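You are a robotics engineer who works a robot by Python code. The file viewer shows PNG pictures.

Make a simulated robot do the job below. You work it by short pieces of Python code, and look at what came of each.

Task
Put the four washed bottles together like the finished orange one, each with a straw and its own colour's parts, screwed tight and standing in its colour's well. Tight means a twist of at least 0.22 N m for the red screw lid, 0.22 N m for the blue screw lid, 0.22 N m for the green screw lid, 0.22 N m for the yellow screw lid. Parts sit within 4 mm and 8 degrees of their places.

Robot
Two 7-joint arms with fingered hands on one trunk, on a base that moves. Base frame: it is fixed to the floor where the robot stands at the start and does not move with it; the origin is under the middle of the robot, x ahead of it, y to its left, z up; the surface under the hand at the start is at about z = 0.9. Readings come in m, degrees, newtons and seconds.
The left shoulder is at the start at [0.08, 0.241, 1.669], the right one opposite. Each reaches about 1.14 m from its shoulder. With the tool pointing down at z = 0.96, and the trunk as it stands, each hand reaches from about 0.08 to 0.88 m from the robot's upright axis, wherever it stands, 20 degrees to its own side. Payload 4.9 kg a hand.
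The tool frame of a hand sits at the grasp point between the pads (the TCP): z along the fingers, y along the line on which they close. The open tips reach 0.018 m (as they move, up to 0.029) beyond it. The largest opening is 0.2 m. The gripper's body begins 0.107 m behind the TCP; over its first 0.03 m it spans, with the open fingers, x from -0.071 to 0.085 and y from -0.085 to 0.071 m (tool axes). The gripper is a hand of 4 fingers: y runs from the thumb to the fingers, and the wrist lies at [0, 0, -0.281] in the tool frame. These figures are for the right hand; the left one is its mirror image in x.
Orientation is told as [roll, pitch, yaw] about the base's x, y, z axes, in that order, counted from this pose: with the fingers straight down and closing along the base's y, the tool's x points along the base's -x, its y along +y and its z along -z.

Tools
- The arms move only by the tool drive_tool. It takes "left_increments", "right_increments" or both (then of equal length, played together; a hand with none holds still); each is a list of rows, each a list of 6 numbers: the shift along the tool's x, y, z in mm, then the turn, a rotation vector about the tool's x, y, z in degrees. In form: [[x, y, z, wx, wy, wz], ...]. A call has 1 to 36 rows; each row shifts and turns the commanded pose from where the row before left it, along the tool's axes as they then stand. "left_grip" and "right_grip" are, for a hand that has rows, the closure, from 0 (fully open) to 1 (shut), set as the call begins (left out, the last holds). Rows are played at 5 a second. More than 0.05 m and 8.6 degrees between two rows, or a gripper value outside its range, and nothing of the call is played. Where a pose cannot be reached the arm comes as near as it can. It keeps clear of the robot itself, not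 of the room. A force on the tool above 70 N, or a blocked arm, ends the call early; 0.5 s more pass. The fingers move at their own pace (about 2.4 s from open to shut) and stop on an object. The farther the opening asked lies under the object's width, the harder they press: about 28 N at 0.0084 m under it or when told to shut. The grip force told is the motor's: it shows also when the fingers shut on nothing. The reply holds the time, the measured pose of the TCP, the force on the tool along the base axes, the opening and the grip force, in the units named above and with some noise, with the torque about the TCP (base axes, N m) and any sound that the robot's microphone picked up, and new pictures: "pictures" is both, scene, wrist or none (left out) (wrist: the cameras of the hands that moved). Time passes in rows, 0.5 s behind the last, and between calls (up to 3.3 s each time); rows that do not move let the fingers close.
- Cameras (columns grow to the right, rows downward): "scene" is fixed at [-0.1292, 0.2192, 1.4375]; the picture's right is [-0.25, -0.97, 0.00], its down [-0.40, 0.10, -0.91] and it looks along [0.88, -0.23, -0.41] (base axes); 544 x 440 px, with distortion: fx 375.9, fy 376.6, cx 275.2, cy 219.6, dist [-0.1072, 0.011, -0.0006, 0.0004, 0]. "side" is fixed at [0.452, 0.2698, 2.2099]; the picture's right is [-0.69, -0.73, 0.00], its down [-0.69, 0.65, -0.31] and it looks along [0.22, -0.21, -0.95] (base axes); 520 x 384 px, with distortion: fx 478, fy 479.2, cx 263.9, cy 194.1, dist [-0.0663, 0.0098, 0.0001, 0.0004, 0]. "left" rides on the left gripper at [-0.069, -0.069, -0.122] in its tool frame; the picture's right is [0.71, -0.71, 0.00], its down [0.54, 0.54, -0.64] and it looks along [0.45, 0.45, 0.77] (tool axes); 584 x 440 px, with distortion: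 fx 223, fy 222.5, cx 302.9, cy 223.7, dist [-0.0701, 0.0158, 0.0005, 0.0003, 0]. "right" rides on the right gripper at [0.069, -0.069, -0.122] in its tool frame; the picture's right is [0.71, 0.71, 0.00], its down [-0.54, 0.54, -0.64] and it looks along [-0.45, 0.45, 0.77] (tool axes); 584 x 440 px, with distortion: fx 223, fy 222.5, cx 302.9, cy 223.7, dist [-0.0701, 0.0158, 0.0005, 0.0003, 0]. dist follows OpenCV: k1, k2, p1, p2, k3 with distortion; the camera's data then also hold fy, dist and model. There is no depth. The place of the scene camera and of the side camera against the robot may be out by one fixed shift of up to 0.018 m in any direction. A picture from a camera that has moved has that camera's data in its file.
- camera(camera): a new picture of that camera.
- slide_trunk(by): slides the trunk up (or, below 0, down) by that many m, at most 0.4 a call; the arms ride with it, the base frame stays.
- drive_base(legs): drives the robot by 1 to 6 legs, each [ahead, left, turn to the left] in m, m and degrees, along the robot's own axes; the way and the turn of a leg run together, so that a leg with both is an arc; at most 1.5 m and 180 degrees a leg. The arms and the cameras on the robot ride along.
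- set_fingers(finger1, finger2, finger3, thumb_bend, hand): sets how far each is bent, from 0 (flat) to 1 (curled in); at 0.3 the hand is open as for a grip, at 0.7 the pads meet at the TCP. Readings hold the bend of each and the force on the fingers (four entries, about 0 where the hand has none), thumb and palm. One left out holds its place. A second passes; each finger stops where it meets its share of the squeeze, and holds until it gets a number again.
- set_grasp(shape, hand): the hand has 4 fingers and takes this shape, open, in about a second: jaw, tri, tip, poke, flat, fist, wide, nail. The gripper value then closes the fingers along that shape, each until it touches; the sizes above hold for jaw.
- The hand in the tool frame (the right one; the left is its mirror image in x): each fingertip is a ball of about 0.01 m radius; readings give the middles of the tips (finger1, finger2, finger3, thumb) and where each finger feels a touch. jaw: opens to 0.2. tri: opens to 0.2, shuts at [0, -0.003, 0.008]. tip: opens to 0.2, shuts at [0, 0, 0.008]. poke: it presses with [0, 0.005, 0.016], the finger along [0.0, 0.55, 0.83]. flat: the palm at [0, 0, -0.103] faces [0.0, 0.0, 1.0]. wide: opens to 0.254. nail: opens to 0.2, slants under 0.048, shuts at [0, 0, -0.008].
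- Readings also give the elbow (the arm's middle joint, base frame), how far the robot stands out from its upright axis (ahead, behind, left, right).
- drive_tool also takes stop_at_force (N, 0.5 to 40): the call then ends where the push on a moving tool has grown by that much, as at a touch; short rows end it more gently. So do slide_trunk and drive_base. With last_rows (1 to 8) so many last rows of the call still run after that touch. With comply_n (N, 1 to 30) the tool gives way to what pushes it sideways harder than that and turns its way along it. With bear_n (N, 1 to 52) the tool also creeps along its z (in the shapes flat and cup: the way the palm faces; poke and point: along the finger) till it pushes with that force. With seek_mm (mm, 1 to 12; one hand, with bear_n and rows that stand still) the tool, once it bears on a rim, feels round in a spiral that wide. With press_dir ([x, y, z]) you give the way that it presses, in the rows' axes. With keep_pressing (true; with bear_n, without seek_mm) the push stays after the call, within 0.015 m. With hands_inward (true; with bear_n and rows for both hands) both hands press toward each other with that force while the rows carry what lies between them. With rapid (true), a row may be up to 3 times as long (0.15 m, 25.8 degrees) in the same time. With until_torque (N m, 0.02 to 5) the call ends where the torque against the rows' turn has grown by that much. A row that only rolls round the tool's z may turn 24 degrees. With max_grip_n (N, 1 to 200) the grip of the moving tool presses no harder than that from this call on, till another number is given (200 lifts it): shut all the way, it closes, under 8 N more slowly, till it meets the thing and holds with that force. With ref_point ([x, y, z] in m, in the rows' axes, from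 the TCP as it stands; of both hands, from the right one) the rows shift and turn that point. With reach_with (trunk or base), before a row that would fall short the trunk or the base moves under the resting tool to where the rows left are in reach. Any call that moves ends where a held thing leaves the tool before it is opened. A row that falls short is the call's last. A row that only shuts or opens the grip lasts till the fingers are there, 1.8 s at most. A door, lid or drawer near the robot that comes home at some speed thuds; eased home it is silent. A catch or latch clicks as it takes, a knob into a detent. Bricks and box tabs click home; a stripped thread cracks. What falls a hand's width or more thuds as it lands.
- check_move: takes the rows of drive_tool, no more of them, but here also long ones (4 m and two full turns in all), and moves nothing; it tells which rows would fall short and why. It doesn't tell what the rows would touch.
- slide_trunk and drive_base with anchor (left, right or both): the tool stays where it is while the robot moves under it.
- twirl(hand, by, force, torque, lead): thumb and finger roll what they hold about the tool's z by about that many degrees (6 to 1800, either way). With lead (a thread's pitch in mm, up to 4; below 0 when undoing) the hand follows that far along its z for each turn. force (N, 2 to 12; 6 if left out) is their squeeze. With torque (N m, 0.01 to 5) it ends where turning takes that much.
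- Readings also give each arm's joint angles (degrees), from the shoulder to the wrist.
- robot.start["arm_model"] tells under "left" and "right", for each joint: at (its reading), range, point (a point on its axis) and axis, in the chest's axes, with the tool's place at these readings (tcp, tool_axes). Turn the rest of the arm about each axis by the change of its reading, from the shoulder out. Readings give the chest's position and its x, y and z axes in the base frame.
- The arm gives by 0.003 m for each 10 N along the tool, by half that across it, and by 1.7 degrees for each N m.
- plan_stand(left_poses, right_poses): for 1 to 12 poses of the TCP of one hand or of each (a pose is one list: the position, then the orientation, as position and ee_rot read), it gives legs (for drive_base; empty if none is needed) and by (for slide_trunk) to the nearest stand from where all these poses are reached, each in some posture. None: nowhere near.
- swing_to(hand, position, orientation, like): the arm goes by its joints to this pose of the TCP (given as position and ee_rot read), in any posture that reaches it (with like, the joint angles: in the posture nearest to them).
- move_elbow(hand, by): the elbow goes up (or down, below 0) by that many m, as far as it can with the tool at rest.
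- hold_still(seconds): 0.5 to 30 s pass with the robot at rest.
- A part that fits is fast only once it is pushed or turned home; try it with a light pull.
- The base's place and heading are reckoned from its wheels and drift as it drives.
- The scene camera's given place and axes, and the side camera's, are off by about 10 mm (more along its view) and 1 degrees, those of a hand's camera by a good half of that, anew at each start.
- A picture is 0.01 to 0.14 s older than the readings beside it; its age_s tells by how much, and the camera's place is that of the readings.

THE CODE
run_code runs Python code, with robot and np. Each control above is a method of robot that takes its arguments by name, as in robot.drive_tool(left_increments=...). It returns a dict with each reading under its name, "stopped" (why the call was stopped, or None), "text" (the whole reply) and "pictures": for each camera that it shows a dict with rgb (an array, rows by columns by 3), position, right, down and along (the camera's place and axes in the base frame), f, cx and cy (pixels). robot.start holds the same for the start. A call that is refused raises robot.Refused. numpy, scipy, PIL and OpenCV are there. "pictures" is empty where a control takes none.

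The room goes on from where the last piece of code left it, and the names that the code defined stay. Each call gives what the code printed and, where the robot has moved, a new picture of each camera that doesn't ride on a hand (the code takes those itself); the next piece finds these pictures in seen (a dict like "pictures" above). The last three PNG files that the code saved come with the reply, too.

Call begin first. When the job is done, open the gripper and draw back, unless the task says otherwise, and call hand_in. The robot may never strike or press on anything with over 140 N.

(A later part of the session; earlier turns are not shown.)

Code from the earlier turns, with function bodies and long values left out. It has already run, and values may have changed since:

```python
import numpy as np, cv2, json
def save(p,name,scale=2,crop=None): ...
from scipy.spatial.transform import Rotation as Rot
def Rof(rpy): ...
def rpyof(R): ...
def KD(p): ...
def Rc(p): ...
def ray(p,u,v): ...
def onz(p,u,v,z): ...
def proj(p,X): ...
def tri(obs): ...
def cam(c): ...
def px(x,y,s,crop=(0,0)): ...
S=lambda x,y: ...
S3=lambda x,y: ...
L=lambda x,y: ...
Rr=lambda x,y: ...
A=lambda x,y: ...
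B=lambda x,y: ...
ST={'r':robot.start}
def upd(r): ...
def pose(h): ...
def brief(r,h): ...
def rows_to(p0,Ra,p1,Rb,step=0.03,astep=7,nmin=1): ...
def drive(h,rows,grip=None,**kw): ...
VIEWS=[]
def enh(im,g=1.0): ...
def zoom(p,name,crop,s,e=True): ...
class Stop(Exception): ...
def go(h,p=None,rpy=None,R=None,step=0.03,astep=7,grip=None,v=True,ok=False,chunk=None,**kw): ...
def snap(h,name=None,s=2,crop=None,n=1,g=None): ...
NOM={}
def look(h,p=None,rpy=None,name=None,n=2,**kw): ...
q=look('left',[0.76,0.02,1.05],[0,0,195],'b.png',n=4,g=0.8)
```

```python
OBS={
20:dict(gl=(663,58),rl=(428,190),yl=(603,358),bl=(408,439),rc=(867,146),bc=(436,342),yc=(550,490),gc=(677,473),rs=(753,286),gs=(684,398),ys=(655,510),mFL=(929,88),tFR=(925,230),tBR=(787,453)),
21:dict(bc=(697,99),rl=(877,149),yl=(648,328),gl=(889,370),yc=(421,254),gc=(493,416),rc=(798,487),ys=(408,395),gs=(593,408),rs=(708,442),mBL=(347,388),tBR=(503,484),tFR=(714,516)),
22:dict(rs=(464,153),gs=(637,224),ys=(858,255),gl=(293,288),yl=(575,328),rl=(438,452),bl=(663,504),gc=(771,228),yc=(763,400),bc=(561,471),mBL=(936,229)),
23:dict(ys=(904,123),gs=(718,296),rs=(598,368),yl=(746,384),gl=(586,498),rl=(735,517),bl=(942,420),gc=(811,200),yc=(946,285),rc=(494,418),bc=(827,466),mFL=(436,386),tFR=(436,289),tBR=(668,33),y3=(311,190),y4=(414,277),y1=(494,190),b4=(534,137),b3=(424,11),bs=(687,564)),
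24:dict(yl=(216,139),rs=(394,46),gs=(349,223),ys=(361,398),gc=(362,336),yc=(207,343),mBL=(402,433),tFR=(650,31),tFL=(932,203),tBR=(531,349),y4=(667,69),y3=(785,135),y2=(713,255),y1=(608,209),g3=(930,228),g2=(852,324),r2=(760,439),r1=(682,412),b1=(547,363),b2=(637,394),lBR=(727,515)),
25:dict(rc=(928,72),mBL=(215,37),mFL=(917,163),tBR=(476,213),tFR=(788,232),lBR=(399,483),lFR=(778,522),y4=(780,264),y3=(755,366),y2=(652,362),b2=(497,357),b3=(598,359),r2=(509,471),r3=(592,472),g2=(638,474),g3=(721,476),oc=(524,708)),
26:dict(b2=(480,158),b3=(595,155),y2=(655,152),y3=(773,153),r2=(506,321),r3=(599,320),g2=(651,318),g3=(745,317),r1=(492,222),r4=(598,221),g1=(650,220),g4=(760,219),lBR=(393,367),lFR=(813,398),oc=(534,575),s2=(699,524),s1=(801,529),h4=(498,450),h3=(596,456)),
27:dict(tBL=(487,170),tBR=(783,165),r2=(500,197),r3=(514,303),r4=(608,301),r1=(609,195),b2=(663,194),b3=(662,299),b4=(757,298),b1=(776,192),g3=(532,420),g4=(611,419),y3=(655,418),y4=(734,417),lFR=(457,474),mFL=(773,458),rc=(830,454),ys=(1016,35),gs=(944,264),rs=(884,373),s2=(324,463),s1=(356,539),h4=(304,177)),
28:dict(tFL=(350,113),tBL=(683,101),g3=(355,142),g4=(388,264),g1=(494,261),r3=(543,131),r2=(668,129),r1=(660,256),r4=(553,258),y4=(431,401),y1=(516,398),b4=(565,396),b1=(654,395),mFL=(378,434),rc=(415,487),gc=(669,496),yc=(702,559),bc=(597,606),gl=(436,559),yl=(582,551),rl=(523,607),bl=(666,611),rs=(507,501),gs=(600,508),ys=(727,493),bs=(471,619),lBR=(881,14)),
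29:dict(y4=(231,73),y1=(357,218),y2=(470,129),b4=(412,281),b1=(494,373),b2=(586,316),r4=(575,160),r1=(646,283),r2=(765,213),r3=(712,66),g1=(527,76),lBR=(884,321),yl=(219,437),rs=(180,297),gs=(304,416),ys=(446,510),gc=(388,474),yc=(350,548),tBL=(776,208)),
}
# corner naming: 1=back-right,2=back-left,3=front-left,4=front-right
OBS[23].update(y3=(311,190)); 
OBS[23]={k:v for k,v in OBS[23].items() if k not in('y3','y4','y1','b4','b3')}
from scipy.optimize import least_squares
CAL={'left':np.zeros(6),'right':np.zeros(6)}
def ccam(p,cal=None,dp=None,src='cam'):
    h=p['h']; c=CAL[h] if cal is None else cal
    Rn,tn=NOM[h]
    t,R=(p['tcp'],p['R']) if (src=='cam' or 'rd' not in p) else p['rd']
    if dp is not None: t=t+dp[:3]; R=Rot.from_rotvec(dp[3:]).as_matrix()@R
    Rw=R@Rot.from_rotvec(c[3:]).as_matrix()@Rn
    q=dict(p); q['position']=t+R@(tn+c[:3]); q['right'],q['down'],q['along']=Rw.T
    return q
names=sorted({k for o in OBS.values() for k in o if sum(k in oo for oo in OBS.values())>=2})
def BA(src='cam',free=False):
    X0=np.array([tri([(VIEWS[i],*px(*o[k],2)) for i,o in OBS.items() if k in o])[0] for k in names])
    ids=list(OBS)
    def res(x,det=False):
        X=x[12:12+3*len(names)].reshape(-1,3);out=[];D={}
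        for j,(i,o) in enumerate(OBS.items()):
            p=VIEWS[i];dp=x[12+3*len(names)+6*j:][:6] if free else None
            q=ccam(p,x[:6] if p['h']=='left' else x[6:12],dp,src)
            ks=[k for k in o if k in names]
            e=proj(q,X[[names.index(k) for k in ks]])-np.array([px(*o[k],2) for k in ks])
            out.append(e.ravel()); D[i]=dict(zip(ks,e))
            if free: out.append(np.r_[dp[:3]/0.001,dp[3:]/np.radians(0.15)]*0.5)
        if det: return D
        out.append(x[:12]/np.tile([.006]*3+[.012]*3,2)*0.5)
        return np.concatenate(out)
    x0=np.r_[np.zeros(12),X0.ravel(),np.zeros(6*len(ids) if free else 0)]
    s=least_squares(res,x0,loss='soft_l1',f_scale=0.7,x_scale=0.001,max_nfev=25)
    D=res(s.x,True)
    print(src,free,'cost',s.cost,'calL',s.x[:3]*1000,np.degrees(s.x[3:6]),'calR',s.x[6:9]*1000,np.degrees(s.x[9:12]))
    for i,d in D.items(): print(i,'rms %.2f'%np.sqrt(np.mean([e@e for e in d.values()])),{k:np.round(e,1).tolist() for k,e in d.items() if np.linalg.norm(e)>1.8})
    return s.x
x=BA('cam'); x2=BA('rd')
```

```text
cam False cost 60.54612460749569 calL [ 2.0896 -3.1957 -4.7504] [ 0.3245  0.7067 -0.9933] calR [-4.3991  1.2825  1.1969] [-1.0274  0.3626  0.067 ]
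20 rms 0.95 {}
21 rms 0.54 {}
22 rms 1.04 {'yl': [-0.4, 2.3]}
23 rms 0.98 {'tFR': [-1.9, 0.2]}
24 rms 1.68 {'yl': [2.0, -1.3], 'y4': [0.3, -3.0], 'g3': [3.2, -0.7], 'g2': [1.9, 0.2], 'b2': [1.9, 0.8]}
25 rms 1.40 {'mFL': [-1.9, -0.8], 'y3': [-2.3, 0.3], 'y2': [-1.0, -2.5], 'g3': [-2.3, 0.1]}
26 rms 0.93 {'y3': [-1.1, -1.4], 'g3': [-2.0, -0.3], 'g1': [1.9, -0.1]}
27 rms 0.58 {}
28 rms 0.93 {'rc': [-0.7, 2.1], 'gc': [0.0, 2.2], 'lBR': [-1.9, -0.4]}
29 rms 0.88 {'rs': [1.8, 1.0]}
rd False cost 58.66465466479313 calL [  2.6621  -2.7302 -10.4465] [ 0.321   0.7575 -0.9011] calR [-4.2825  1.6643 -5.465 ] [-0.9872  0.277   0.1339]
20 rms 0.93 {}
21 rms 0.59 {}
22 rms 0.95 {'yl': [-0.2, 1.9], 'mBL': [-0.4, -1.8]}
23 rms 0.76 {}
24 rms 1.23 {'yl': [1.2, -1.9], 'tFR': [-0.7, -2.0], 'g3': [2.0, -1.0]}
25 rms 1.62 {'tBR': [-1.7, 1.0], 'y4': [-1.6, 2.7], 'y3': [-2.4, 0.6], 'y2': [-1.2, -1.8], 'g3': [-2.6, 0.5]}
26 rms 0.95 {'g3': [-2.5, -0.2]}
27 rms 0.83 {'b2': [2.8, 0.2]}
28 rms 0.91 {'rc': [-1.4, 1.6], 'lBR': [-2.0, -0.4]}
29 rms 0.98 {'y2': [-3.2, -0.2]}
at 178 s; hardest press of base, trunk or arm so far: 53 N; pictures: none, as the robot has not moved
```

```python
go('left',[0.72,0.04,1.10],[0,0,135],v=False)
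upd(robot.hold_still(seconds=2))
ref=None
def shift(a,b,box):
    g=lambda p:cv2.cvtColor(p['rgb'][box[1]:box[3],box[0]:box[2]],cv2.COLOR_RGB2GRAY).astype(np.float32)
    W=np.eye(2,3,dtype=np.float32)
    _,W=cv2.findTransformECC(g(a),g(b),W,cv2.MOTION_TRANSLATION,(3,100,1e-6))
    return W[:,2]
for i,d in enumerate([None,None,[10,0,0],[-10,0,0],[0,10,0],[0,0,-10],None,[0,-10,0]]):
    if d is not None: drive('left',[d+[0,0,0],[-a for a in d]+[0,0,0]])
    r=upd(robot.hold_still(seconds=1.0)); p=cam('left')
    if ref is None: ref=p
    X=np.array([0.69,0.03,0.92])
    print(d,r['left_position'],r['left_ee_rot'],p['position'],'img',shift(ref,p,(170,40,350,210)),'pred',(proj(p,X)-proj(ref,X))[0])
```

```text
None [0.7204, 0.0393, 1.1013] [0.0, -0.2, 135.3] [0.7193 0.1384 1.2233] img [0. 0.] pred [0. 0.]
None [0.7204, 0.0393, 1.1013] [0.0, -0.2, 135.3] [0.7193 0.1384 1.2233] img [ 0.0042 -0.0049] pred [0. 0.]
[10, 0, 0] [0.7196, 0.0409, 1.102] [0.0, -0.2, 135.3] [0.7195 0.1389 1.223 ] img [0.0178 0.6691] pred [-0.3097  0.5752]
[-10, 0, 0] [0.7182, 0.0404, 1.1012] [0.0, -0.2, 135.3] [0.719  0.1384 1.223 ] img [0.382  0.1649] pred [0.0343 0.2098]
[0, 10, 0] [0.7189, 0.0391, 1.1018] [0.0, -0.2, 135.3] [0.7191 0.1364 1.2239] img [ 0.6247 -0.468 ] pred [ 0.3652 -1.5552]
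[0, 0, -10] [0.7187, 0.0395, 1.1023] [0.0, -0.2, 135.3] [0.7189 0.1368 1.2244] img [ 0.8769 -0.2501] pred [ 0.5541 -1.3929]
None [0.7187, 0.0395, 1.1023] [0.0, -0.2, 135.3] [0.7189 0.1368 1.2244] img [ 0.8348 -0.222 ] pred [ 0.5521 -1.401 ]
[0, -10, 0] [0.7182, 0.0386, 1.1019] [0.0, -0.2, 135.3] [0.7189 0.1364 1.223 ] img [ 1.0921 -0.5191] pred [ 0.1645 -1.4507]
at 194 s; hardest press of base, trunk or arm so far: 53 N; pictures: scene, side
```

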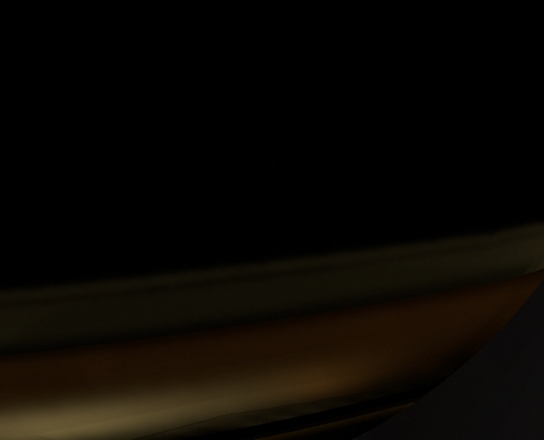

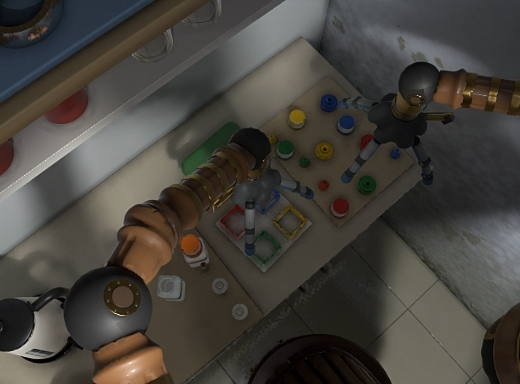

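```python
for p in VIEWS[20:]:
    if 'rd' in p and 'avg' not in p:
        t,R=p['rd']; p['tcp']=(p['tcp']+t)/2; p['R']=Rot.from_matrix([p['R'],R]).mean().as_matrix(); p['avg']=1
x=BA('cam',True)
CAL['left']=x[:6].copy();CAL['right']=x[6:12].copy()
XM=dict(zip(names,x[12:12+3*len(names)].reshape(-1,3)))
for k,v in XM.items(): print(k,v)
```

```text
cam True cost 38.0741323961653 calL [ 2.4444 -3.0335  0.0805] [ 0.3103  0.7026 -0.8951] calR [-4.8668  1.7709  4.5859] [-0.905   0.3782  0.0449]
20 rms 0.79 {}
21 rms 0.53 {}
22 rms 0.89 {'mBL': [0.3, -2.1]}
23 rms 0.66 {}
24 rms 0.83 {'mBL': [-1.4, 1.4]}
25 rms 1.03 {'y4': [0.4, 1.8], 'y2': [-0.5, -2.7]}
26 rms 0.76 {'g1': [2.1, 0.1]}
27 rms 0.59 {'b2': [1.8, 0.1]}
28 rms 0.72 {'gc': [0.2, 1.9]}
29 rms 0.64 {}
b1 [ 0.7677 -0.0518  0.9344]
b2 [0.7647 0.0162 0.9345]
b3 [0.6978 0.014  0.9354]
b4 [ 0.7003 -0.0531  0.9367]
bc [ 0.7238 -0.3561  0.9397]
bl [ 0.8114 -0.3739  0.9372]
bs [ 0.5637 -0.3962  0.9362]
g1 [0.6605 0.0495 0.9387]
g2 [0.6572 0.1173 0.934 ]
g3 [0.5913 0.1139 0.9362]
g4 [0.5923 0.0476 0.9364]
gc [ 0.7921 -0.165   0.9409]
gl [ 0.553  -0.26    0.9384]
gs [ 0.7277 -0.1826  0.9341]
h4 [0.779  0.2252 0.9567]
lBR [0.8734 0.1757 0.904 ]
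lFR [0.4966 0.2065 0.9027]
mBL [ 0.9    -0.1388  0.9058]
mFL [ 0.5231 -0.1161  0.9058]
oc [0.7366 0.2274 1.0769]
r1 [0.7637 0.0523 0.9346]
r2 [0.7618 0.1201 0.9342]
r3 [0.6946 0.118  0.9351]
r4 [0.6963 0.0507 0.937 ]
rc [ 0.5582 -0.1525  0.9406]
rl [ 0.6354 -0.3618  0.9386]
rs [ 0.6399 -0.1726  0.9349]
s1 [0.5361 0.2512 1.0207]
s2 [0.6184 0.2436 1.0212]
tBL [0.7732 0.1324 0.9017]
tBR [ 0.7787 -0.0629  0.903 ]
tFL [0.5785 0.1258 0.9052]
tFR [ 0.585  -0.0688  0.9048]
y1 [ 0.6631 -0.0547  0.9361]
y2 [0.6618 0.0139 0.9265]
y3 [0.5934 0.0103 0.9362]
y4 [ 0.5965 -0.0563  0.9366]
yc [ 0.8377 -0.2604  0.9409]
yl [ 0.71   -0.2473  0.9372]
ys [ 0.8473 -0.1639  0.9334]
at 194 s; hardest press of base, trunk or arm so far: 53 N; pictures: none, as the robot has not moved
```

```python
go('left',[0.66,0.15,1.20],[0,0,90],v=False)
go('left',[0.50,0.55,1.25],[0,0,45],v=False)
go('left',[0.35,0.88,1.28],[0,0,45])
Rt=Rot.from_euler('y',35,degrees=True).as_matrix()@Rof([0,0,45])
print(Rt[:,2])
go('left',[0.20,0.92,1.36],R=Rt)
q=look('left',name='a.png',n=4,g=0.7)
```

```text
left hand would fall short: row 1, 2, 3, 4, 5, 12, 13 (row 1: joint 4 at its end (1 is at the shoulder); short by 0.02 m and 0.0 degrees; another posture of the arm reaches the last pose; with reach_with the robot looks for a place from which the rows are in reach)
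left fingertips at the last pose, as now bent (base frame): [[0.444, 0.977, 1.289], [0.249, 0.976, 1.289], [0.25, 0.781, 1.288], [0.445, 0.783, 1.292]]
Traceback (most recent call last):
  File "code29", line 4, in <module>
    go('left',[0.35,0.88,1.28],[0,0,45])
    ~~^^^^^^^^^^^^^^^^^^^^^^^^^^^^^^^^^^
  File "code15", line 10, in go
    if 'every row is in reach' not in c['text']: print(c['text']); raise Stop('reach')
                                                                   ^^^^^^^^^^^^^^^^^^^
Stop: reach
at 199 s; hardest press of base, trunk or arm so far: 53 N; pictures: scene, side
```

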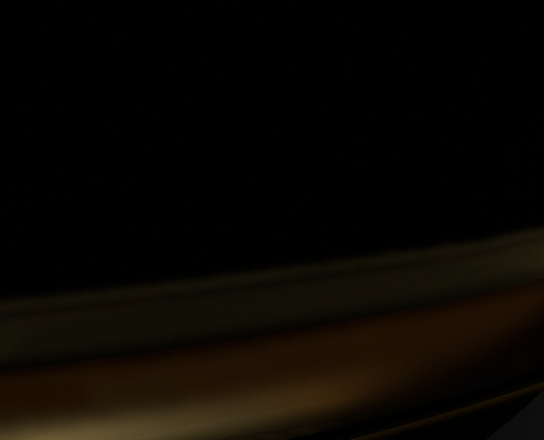

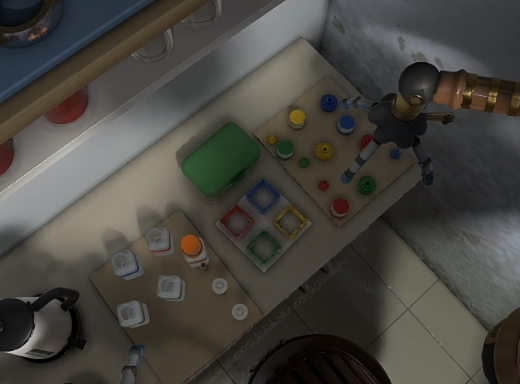

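```python
go('left',[0.54,0.85,1.28],[0,0,45])
go('left',[0.35,0.98,1.28],[0,0,45])
Rt=Rot.from_euler('y',35,degrees=True).as_matrix()@Rof([0,0,45])
go('left',[0.10,0.98,1.36],R=Rt)
q=look('left',name='a.png',n=4,g=0.7)
```

```text
left t=202.6 pos [0.537  0.8471 1.2807] rot [-0.1, -0.2, 45.2] F [-0.3, 0.1, 1.3] T [-0.02, 0.03, 0.01] open 0.2538 gf 0.0 stop None
   elbow [0.1506, 0.9411, 1.6952] out [0.63, 0.3, 0.751, 0.763] q [99.3, 108.4, -102.3, 122.6, -80.8, 69.9, -25.1]
left hand would fall short: row 5, 6, 7, 8 (row 5: joint 1, 2 at its end (1 is at the shoulder); short by 0.029 m and 0.0 degrees; another posture of the arm reaches the last pose; with reach_with the robot looks for a place from which the rows are in reach)
left fingertips at the last pose, as now bent (base frame): [[0.447, 1.081, 1.289], [0.252, 1.08, 1.289], [0.253, 0.885, 1.289], [0.447, 0.886, 1.292]]
Traceback (most recent call last):
  File "code30", line 3, in <module>
    go('left',[0.35,0.98,1.28],[0,0,45])
    ~~^^^^^^^^^^^^^^^^^^^^^^^^^^^^^^^^^^
  File "code15", line 10, in go
    if 'every row is in reach' not in c['text']: print(c['text']); raise Stop('reach')
                                                                   ^^^^^^^^^^^^^^^^^^^
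Stop: reach
at 203 s; hardest press of base, trunk or arm so far: 53 N; pictures: scene, side
```

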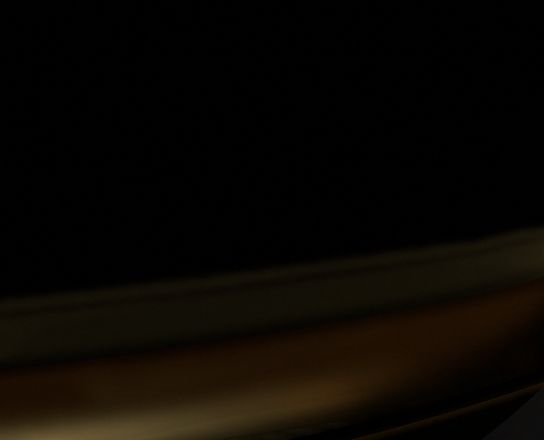

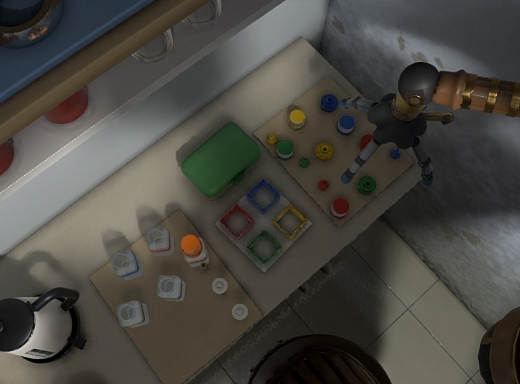

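```python
def can(h,p,R,step=0.03,astep=7):
    p0,Ra=pose(h); rows=rows_to(p0,Ra,np.array(p,float),R,step,astep)
    t=robot.check_move(**{h+'_increments':rows[:36]})['text']
    return 'every row is in reach' in t, t.split('\n')[0][:200]
for ang in (35,28,20):
    Rt=Rot.from_euler('y',ang,degrees=True).as_matrix()@Rof([0,0,45])
    p=np.array([0.56,0.98,1.55])+Rt[:,2]*0.281
    c=can('left',p,Rt);print(p,c)
    if c[0]:
        go('left',p,R=Rt); q=look('left',name='a.png',n=4,g=0.7); zoom(q,'b.png',(160,150,440,350),4); break
```

```text
[0.3988 0.98   1.3198] (True, 'every row is in reach')
left t=204.5 pos [0.3992 0.9817 1.3192] rot [26.1, 24.1, 51.0] F [0.3, -0.5, -0.1] T [0.04, 0.02, -0.01] open 0.2538 gf 0.0 stop None
   elbow [0.1833, 0.9315, 1.7261] out [0.63, 0.3, 0.824, 0.763] q [94.6, 113.1, -114.0, 102.5, -70.9, 98.0, -46.5]
view 30 [0.4    0.9832 1.3186] [26.2766 23.9084 50.8902]
at 205 s; hardest press of base, trunk or arm so far: 53 N; pictures: scene, side, a.png, b.png
```

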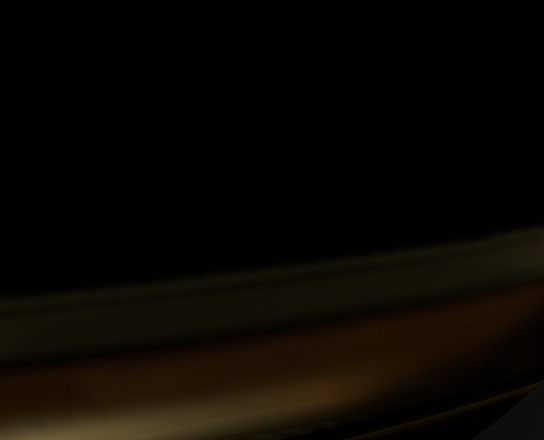

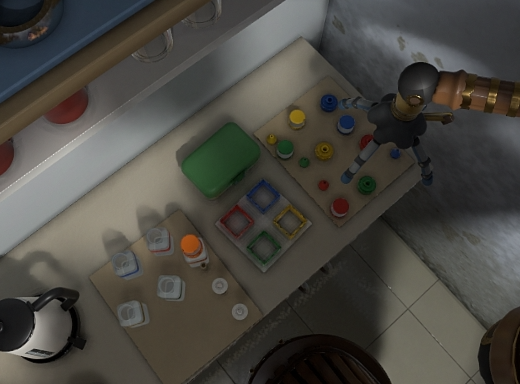

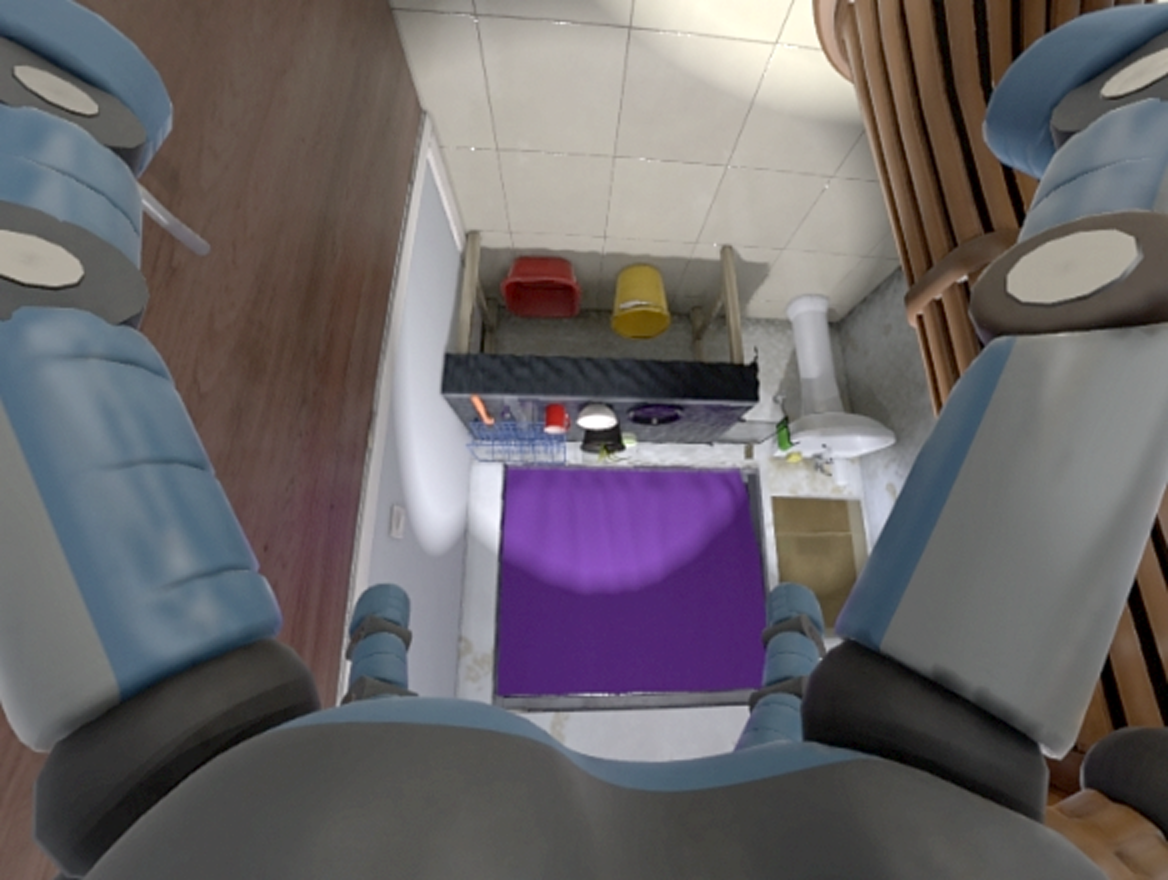

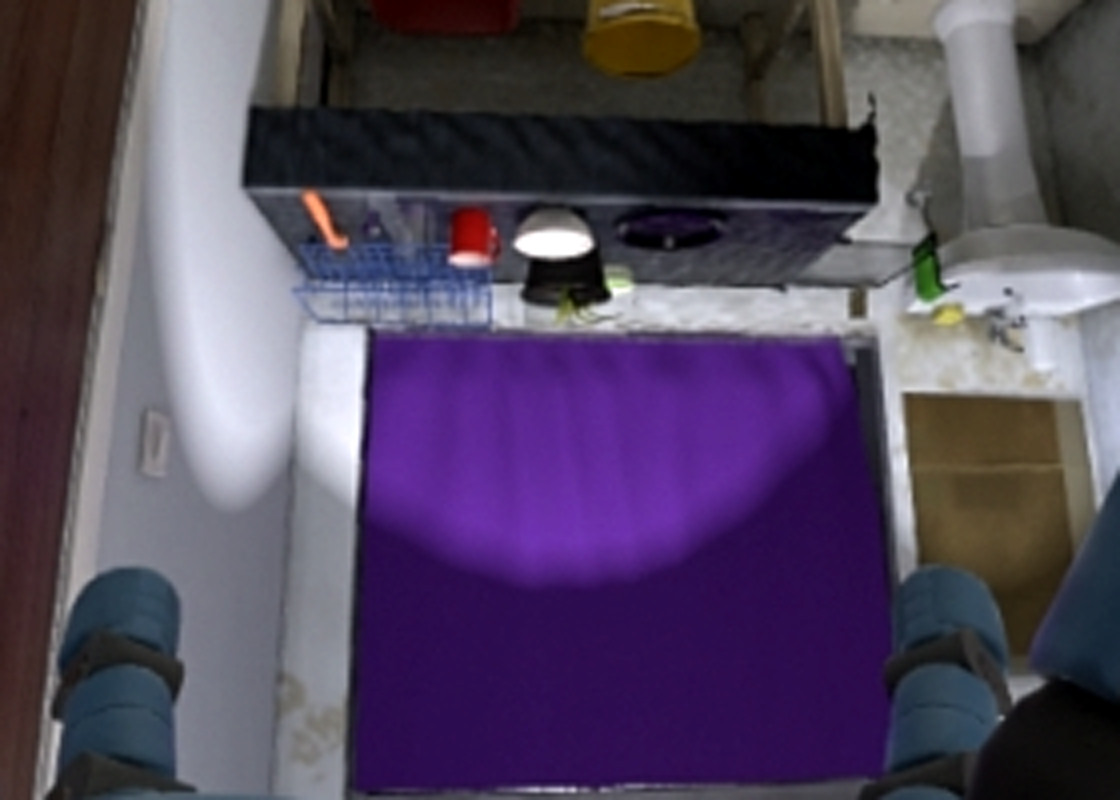

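```python
q=snap('left',n=10)
zoom(q,'a.png',(220,185,320,240),11)
cq=ccam(q)
for z in (0.75,0.8,0.85): print(onz(cq,*px(445,395,2),z),onz(cq,*px(755,400,2),z),onz(cq,*px(520,410,2),z))
print(onz(cq,*px(473,232,2),0),onz(cq,*px(727,246,2),0),onz(cq,*px(428,115,2),0),onz(cq,*px(808,300,2),0))
```

```text
view 31 [0.4    0.9832 1.3186] [26.2766 23.9084 50.8902]
[-1.0059  1.5435  0.75  ] [-1.0356  0.3678  0.75  ] [-1.1703  1.2893  0.75  ]
[-0.8789  1.4975  0.8   ] [-0.9061  0.4177  0.8   ] [-1.0299  1.264   0.8   ]
[-0.7519  1.4514  0.85  ] [-0.7767  0.4677  0.85  ] [-0.8894  1.2388  0.85  ]
[-1.0191  1.5065  0.    ] [-1.0838  0.4027  0.    ] [-0.4924  1.516  -0.    ] [-1.4808 -0.1517  0.    ]
at 205 s; hardest press of base, trunk or arm so far: 53 N; pictures: a.png
```

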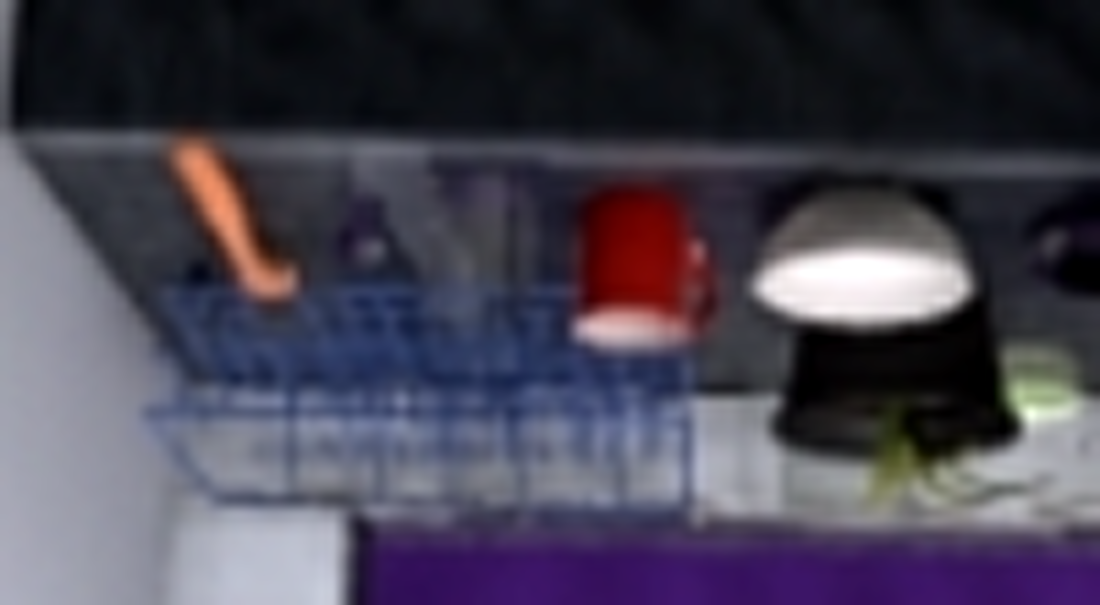

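```python
r=upd(robot.drive_base(legs=[[-0.62,0.12,0]])); print(r['robot x, y, heading'],r['stopped'],r['stands out'],r['left_position'])
r=upd(robot.slide_trunk(by=-0.0001)) if False else r
q=look('left',name='a.png',n=6,g=0.7); zoom(q,'b.png',(170,90,390,220),5)
```

```text
[-0.4992, 0.3939, 0.2] None [0.632, 0.3, 0.824, 0.763] [-0.2026, 1.0998, 1.3173]
view 32 [-0.2068  1.101   1.3182] [26.4902 24.0529 51.2697]
at 210 s; hardest press of base, trunk or arm so far: 53 N; pictures: scene, side, a.png, b.png
```

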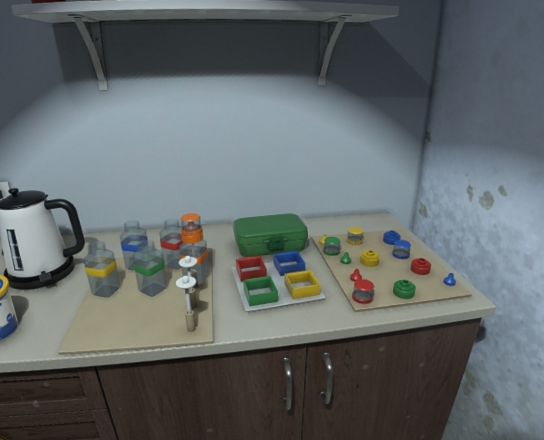

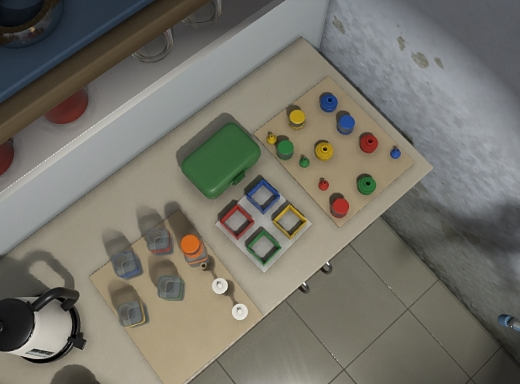

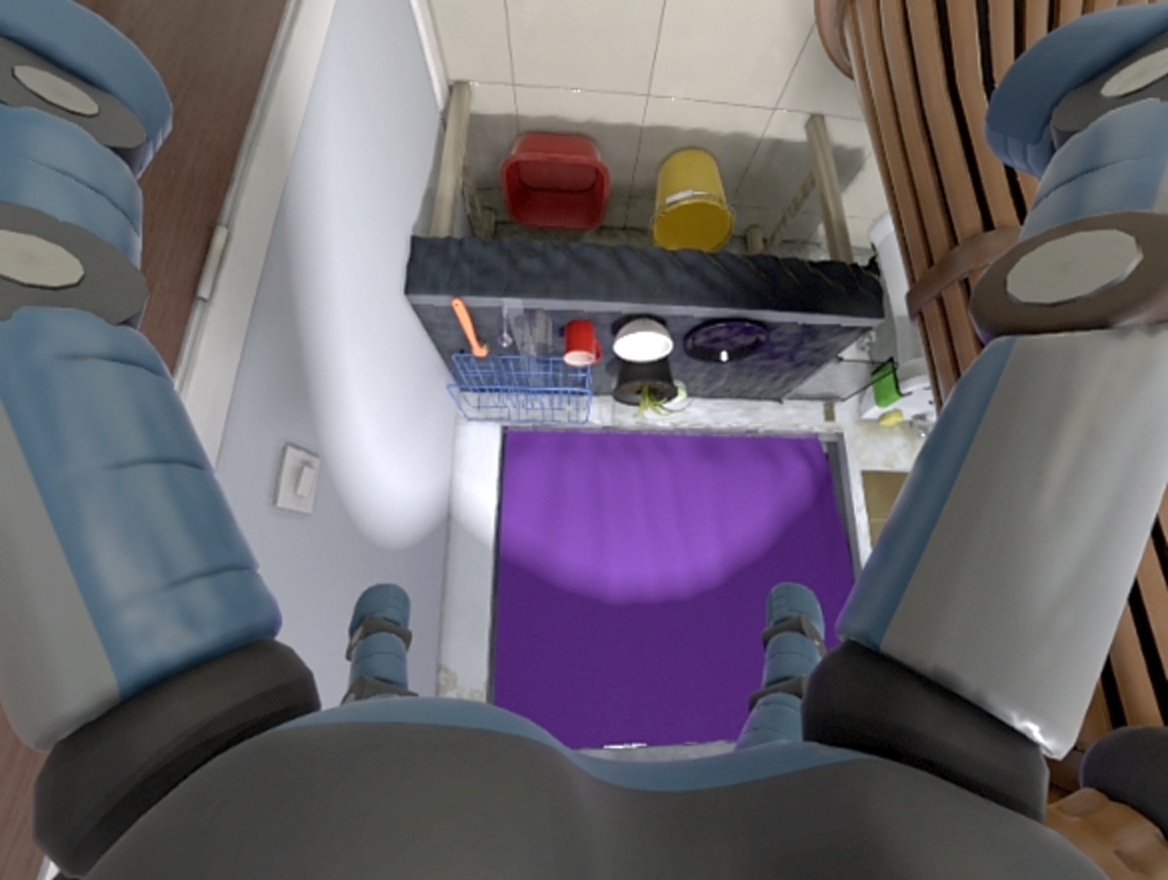

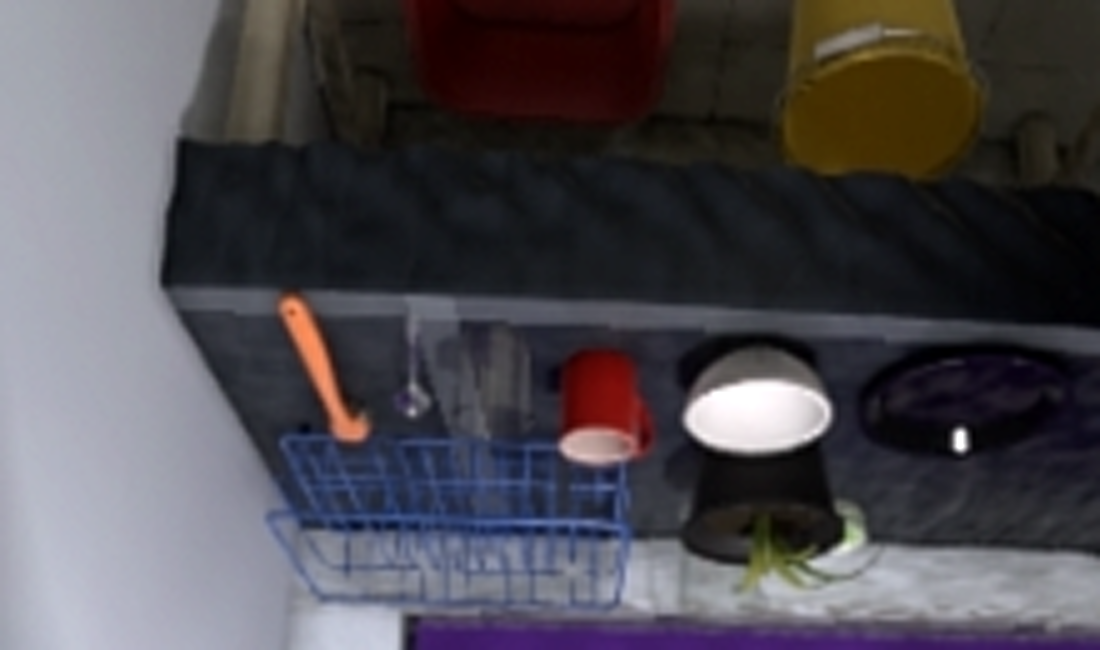

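```python
go('left',[-0.02,1.02,1.28],[0,0,45])
r=upd(robot.slide_trunk(by=0.24)); print(r['left_position'],r['stopped'])
def Rlook(h,d,roll):
    d=np.array(d,float);d/=np.linalg.norm(d)
    rt=np.cross(d,[0,0,1.]);rt/=np.linalg.norm(rt);dn=np.cross(d,rt)
    Rw=np.array([rt,dn,d]).T@Rot.from_euler('z',roll,degrees=True).as_matrix()
    return Rw@NOM[h][0].T
for roll in (180,150,120,90,-150,-120,-90,60,-60):
    Rt=Rlook('left',[1,-0.45,-0.2],roll)
    p=np.array([0.25,0.72,1.78])-Rt@NOM['left'][1]
    print(roll,p,Rt[:,2],can('left',p,Rt))
```

```text
left t=212.1 pos [-0.0212  1.0202  1.2789] rot [0.0, 0.2, 45.1] F [-1.5, 0.3, 0.3] T [-0.01, -0.02, 0.02] open 0.2537 gf 0.0 stop None
   elbow [-0.4187, 1.0624, 1.682] out [0.63, 0.3, 0.752, 0.763] q [94.3, 106.3, -103.5, 110.5, -78.8, 72.1, -32.7]
[-0.0199, 1.0198, 1.5179] None
180 [0.3894 0.6573 1.7483] [ 0.5821 -0.2619 -0.7698] (True, 'every row is in reach')
150 [0.3887 0.6555 1.7488] [ 0.4643 -0.5614 -0.6851] (True, 'every row is in reach')
120 [0.3884 0.6541 1.7501] [ 0.4062 -0.7932 -0.4536] (False, 'left hand would fall short: row 23, 24, 25 (row 23: joint 7 at its end (1 is at the shoulder); short by 0.014 m and 4.0 degrees; another posture of the arm reaches the last pose; with reach_with the r')
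90 [0.3885 0.6535 1.752 ] [ 0.4235 -0.8954 -0.1374] (False, 'left hand would fall short: row 23 (row 23: joint 7 at its end (1 is at the shoulder); short by 0.024 m and 7.0 degrees; another posture of the arm reaches the last pose; with reach_with the robot loo')
-150 [0.3903 0.6589 1.7488] [ 0.728   0.0248 -0.6851] (True, 'every row is in reach')
-120 [0.3911 0.6601 1.7501] [ 0.8631  0.222  -0.4536] (True, 'every row is in reach')
-90 [0.3916 0.6604 1.752 ] [ 0.951   0.2769 -0.1374] (True, 'every row is in reach')
60 [0.389  0.6539 1.7539] [ 0.5114 -0.8406  0.1787] (True, 'every row is in reach')
-60 [0.3917 0.6598 1.7539] [0.9683 0.1747 0.1787] (False, 'left hand would fall short: row 16, 17, 18, 19, 20 (row 16: joint 5 at its end (1 is at the shoulder); short by 0.008 m and 1.0 degrees; another posture of the arm reaches the last pose; with reach_wi')
at 216 s; hardest press of base, trunk or arm so far: 53 N; pictures: scene, side
```

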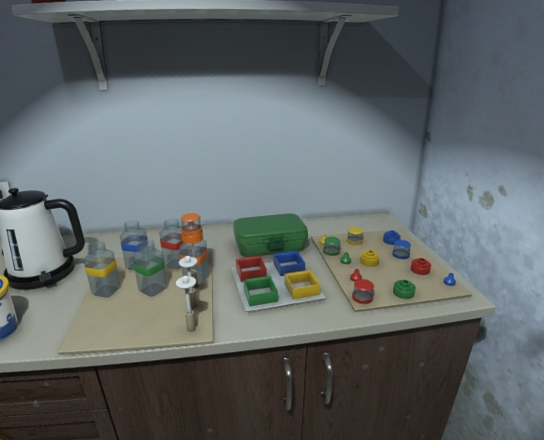

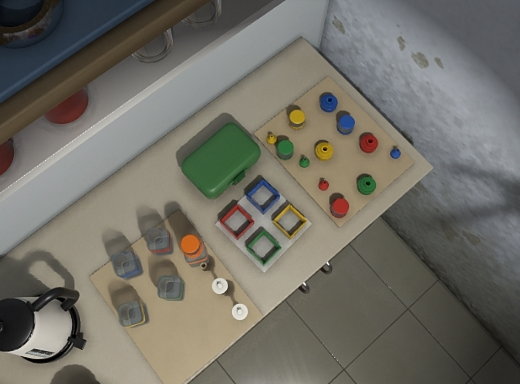

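```python
Rt=Rlook('left',[1,-0.5,-0.15],180)
p=np.array([0.25,0.66,1.76])-Rt@NOM['left'][1]
print(can('left',p,Rt))
go('left',p,R=Rt)
q=look('left',n=6); save(enh(q['rgb'][::-1,::-1],0.6),'a.png',2); save(enh(q['rgb'][::-1,::-1][130:300,120:450],0.6),'b.png',4)
```

```text
(True, 'every row is in reach')
left t=220.6 pos [0.3849 0.5846 1.7361] rot [32.8, 28.5, -153.0] F [0.3, -1.3, 0.5] T [-0.01, 0.0, -0.01] open 0.2537 gf 0.1 stop None
   elbow [-0.1242, 0.9194, 1.9709] out [1.008, 0.3, 0.616, 0.768] q [49.5, 112.3, -94.6, 93.5, -82.6, 43.8, 157.1]
view 33 [0.3842 0.5882 1.7369] [  32.9662   28.4792 -153.1206]
at 222 s; hardest press of base, trunk or arm so far: 53 N; pictures: scene, side, a.png, b.png
```

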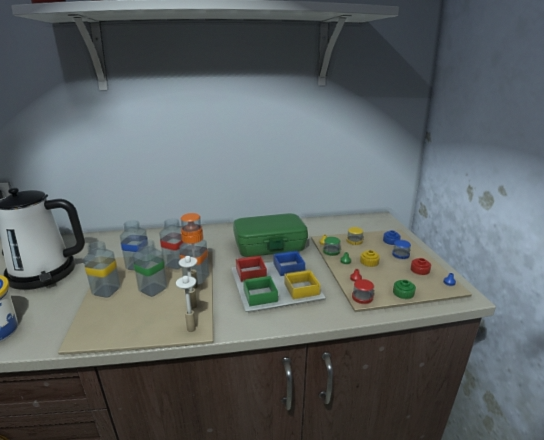

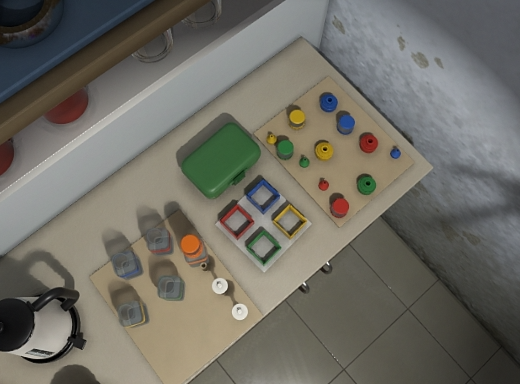

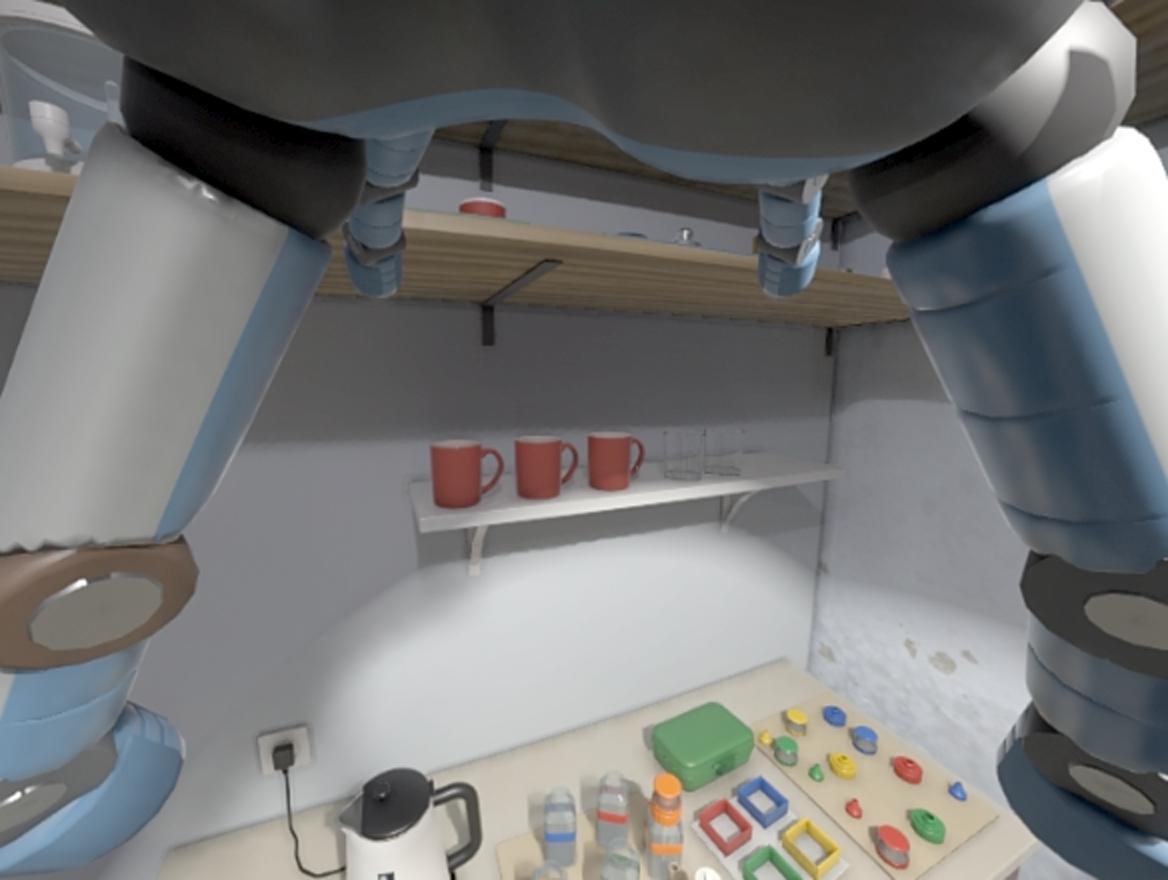

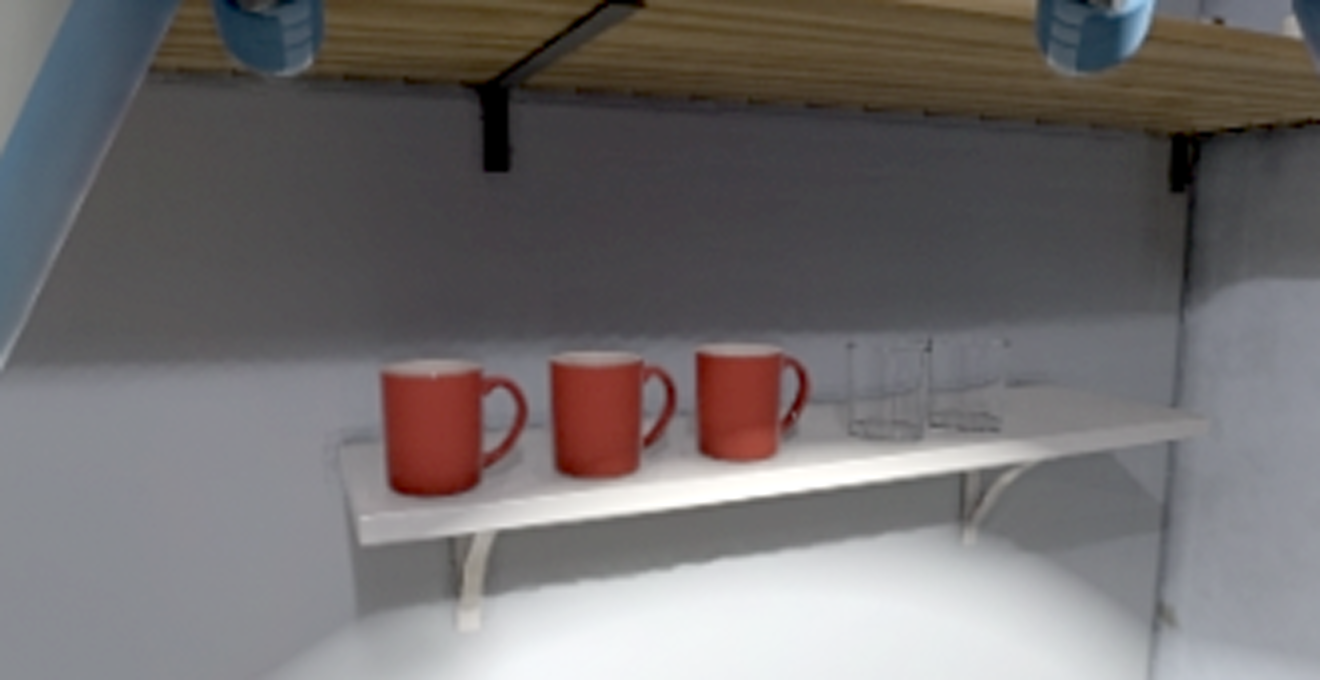

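```python
def avg(c,n=8):
    ps=[cam(c) for i in range(n)];p=ps[0];p['rgb']=np.mean([q['rgb'].astype(np.float32) for q in ps],0).round().astype(np.uint8);return p
REF={c:avg(c) for c in('scene','side')}
zoom(REF['scene'],'a.png',(220,200,330,315),9)
zoom(REF['side'],'b.png',(165,110,315,275),6)
go('left',[0.12,0.70,1.50],[0,0,110])
go('left',[0.05,0.60,1.45],[0,0,45])
r=upd(robot.slide_trunk(by=-0.24)); print(r['left_position'],r['right_position'],r['robot x, y, heading'],r['chest position'],r['stopped'])
```

```text
left t=225.4 pos [0.12   0.7035 1.502 ] rot [-0.3, -0.2, 109.9] F [-0.8, -0.4, -0.2] T [0.0, 0.02, 0.01] open 0.2537 gf 0.0 stop None
   elbow [-0.1653, 0.9853, 1.9106] out [0.769, 0.3, 0.682, 0.765] q [59.0, 104.4, -103.8, 113.3, -82.2, 71.9, 70.9]
left t=228.0 pos [0.0492 0.5994 1.4495] rot [0.4, 0.1, 44.9] F [-0.6, -0.5, 0.0] T [-0.01, -0.01, -0.01] open 0.2537 gf 0.0 stop None
   elbow [-0.1217, 0.953, 1.872] out [0.683, 0.3, 0.647, 0.766] q [51.7, 100.3, -107.1, 124.4, -90.8, 70.2, 25.9]
[0.0483, 0.6005, 1.2109] [-0.02, -0.1619, 1.1425] [-0.4993, 0.3939, 0.2] [-0.4986, 0.3874, 1.5663] None
at 231 s; hardest press of base, trunk or arm so far: 53 N; pictures: scene, side, a.png, b.png
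```

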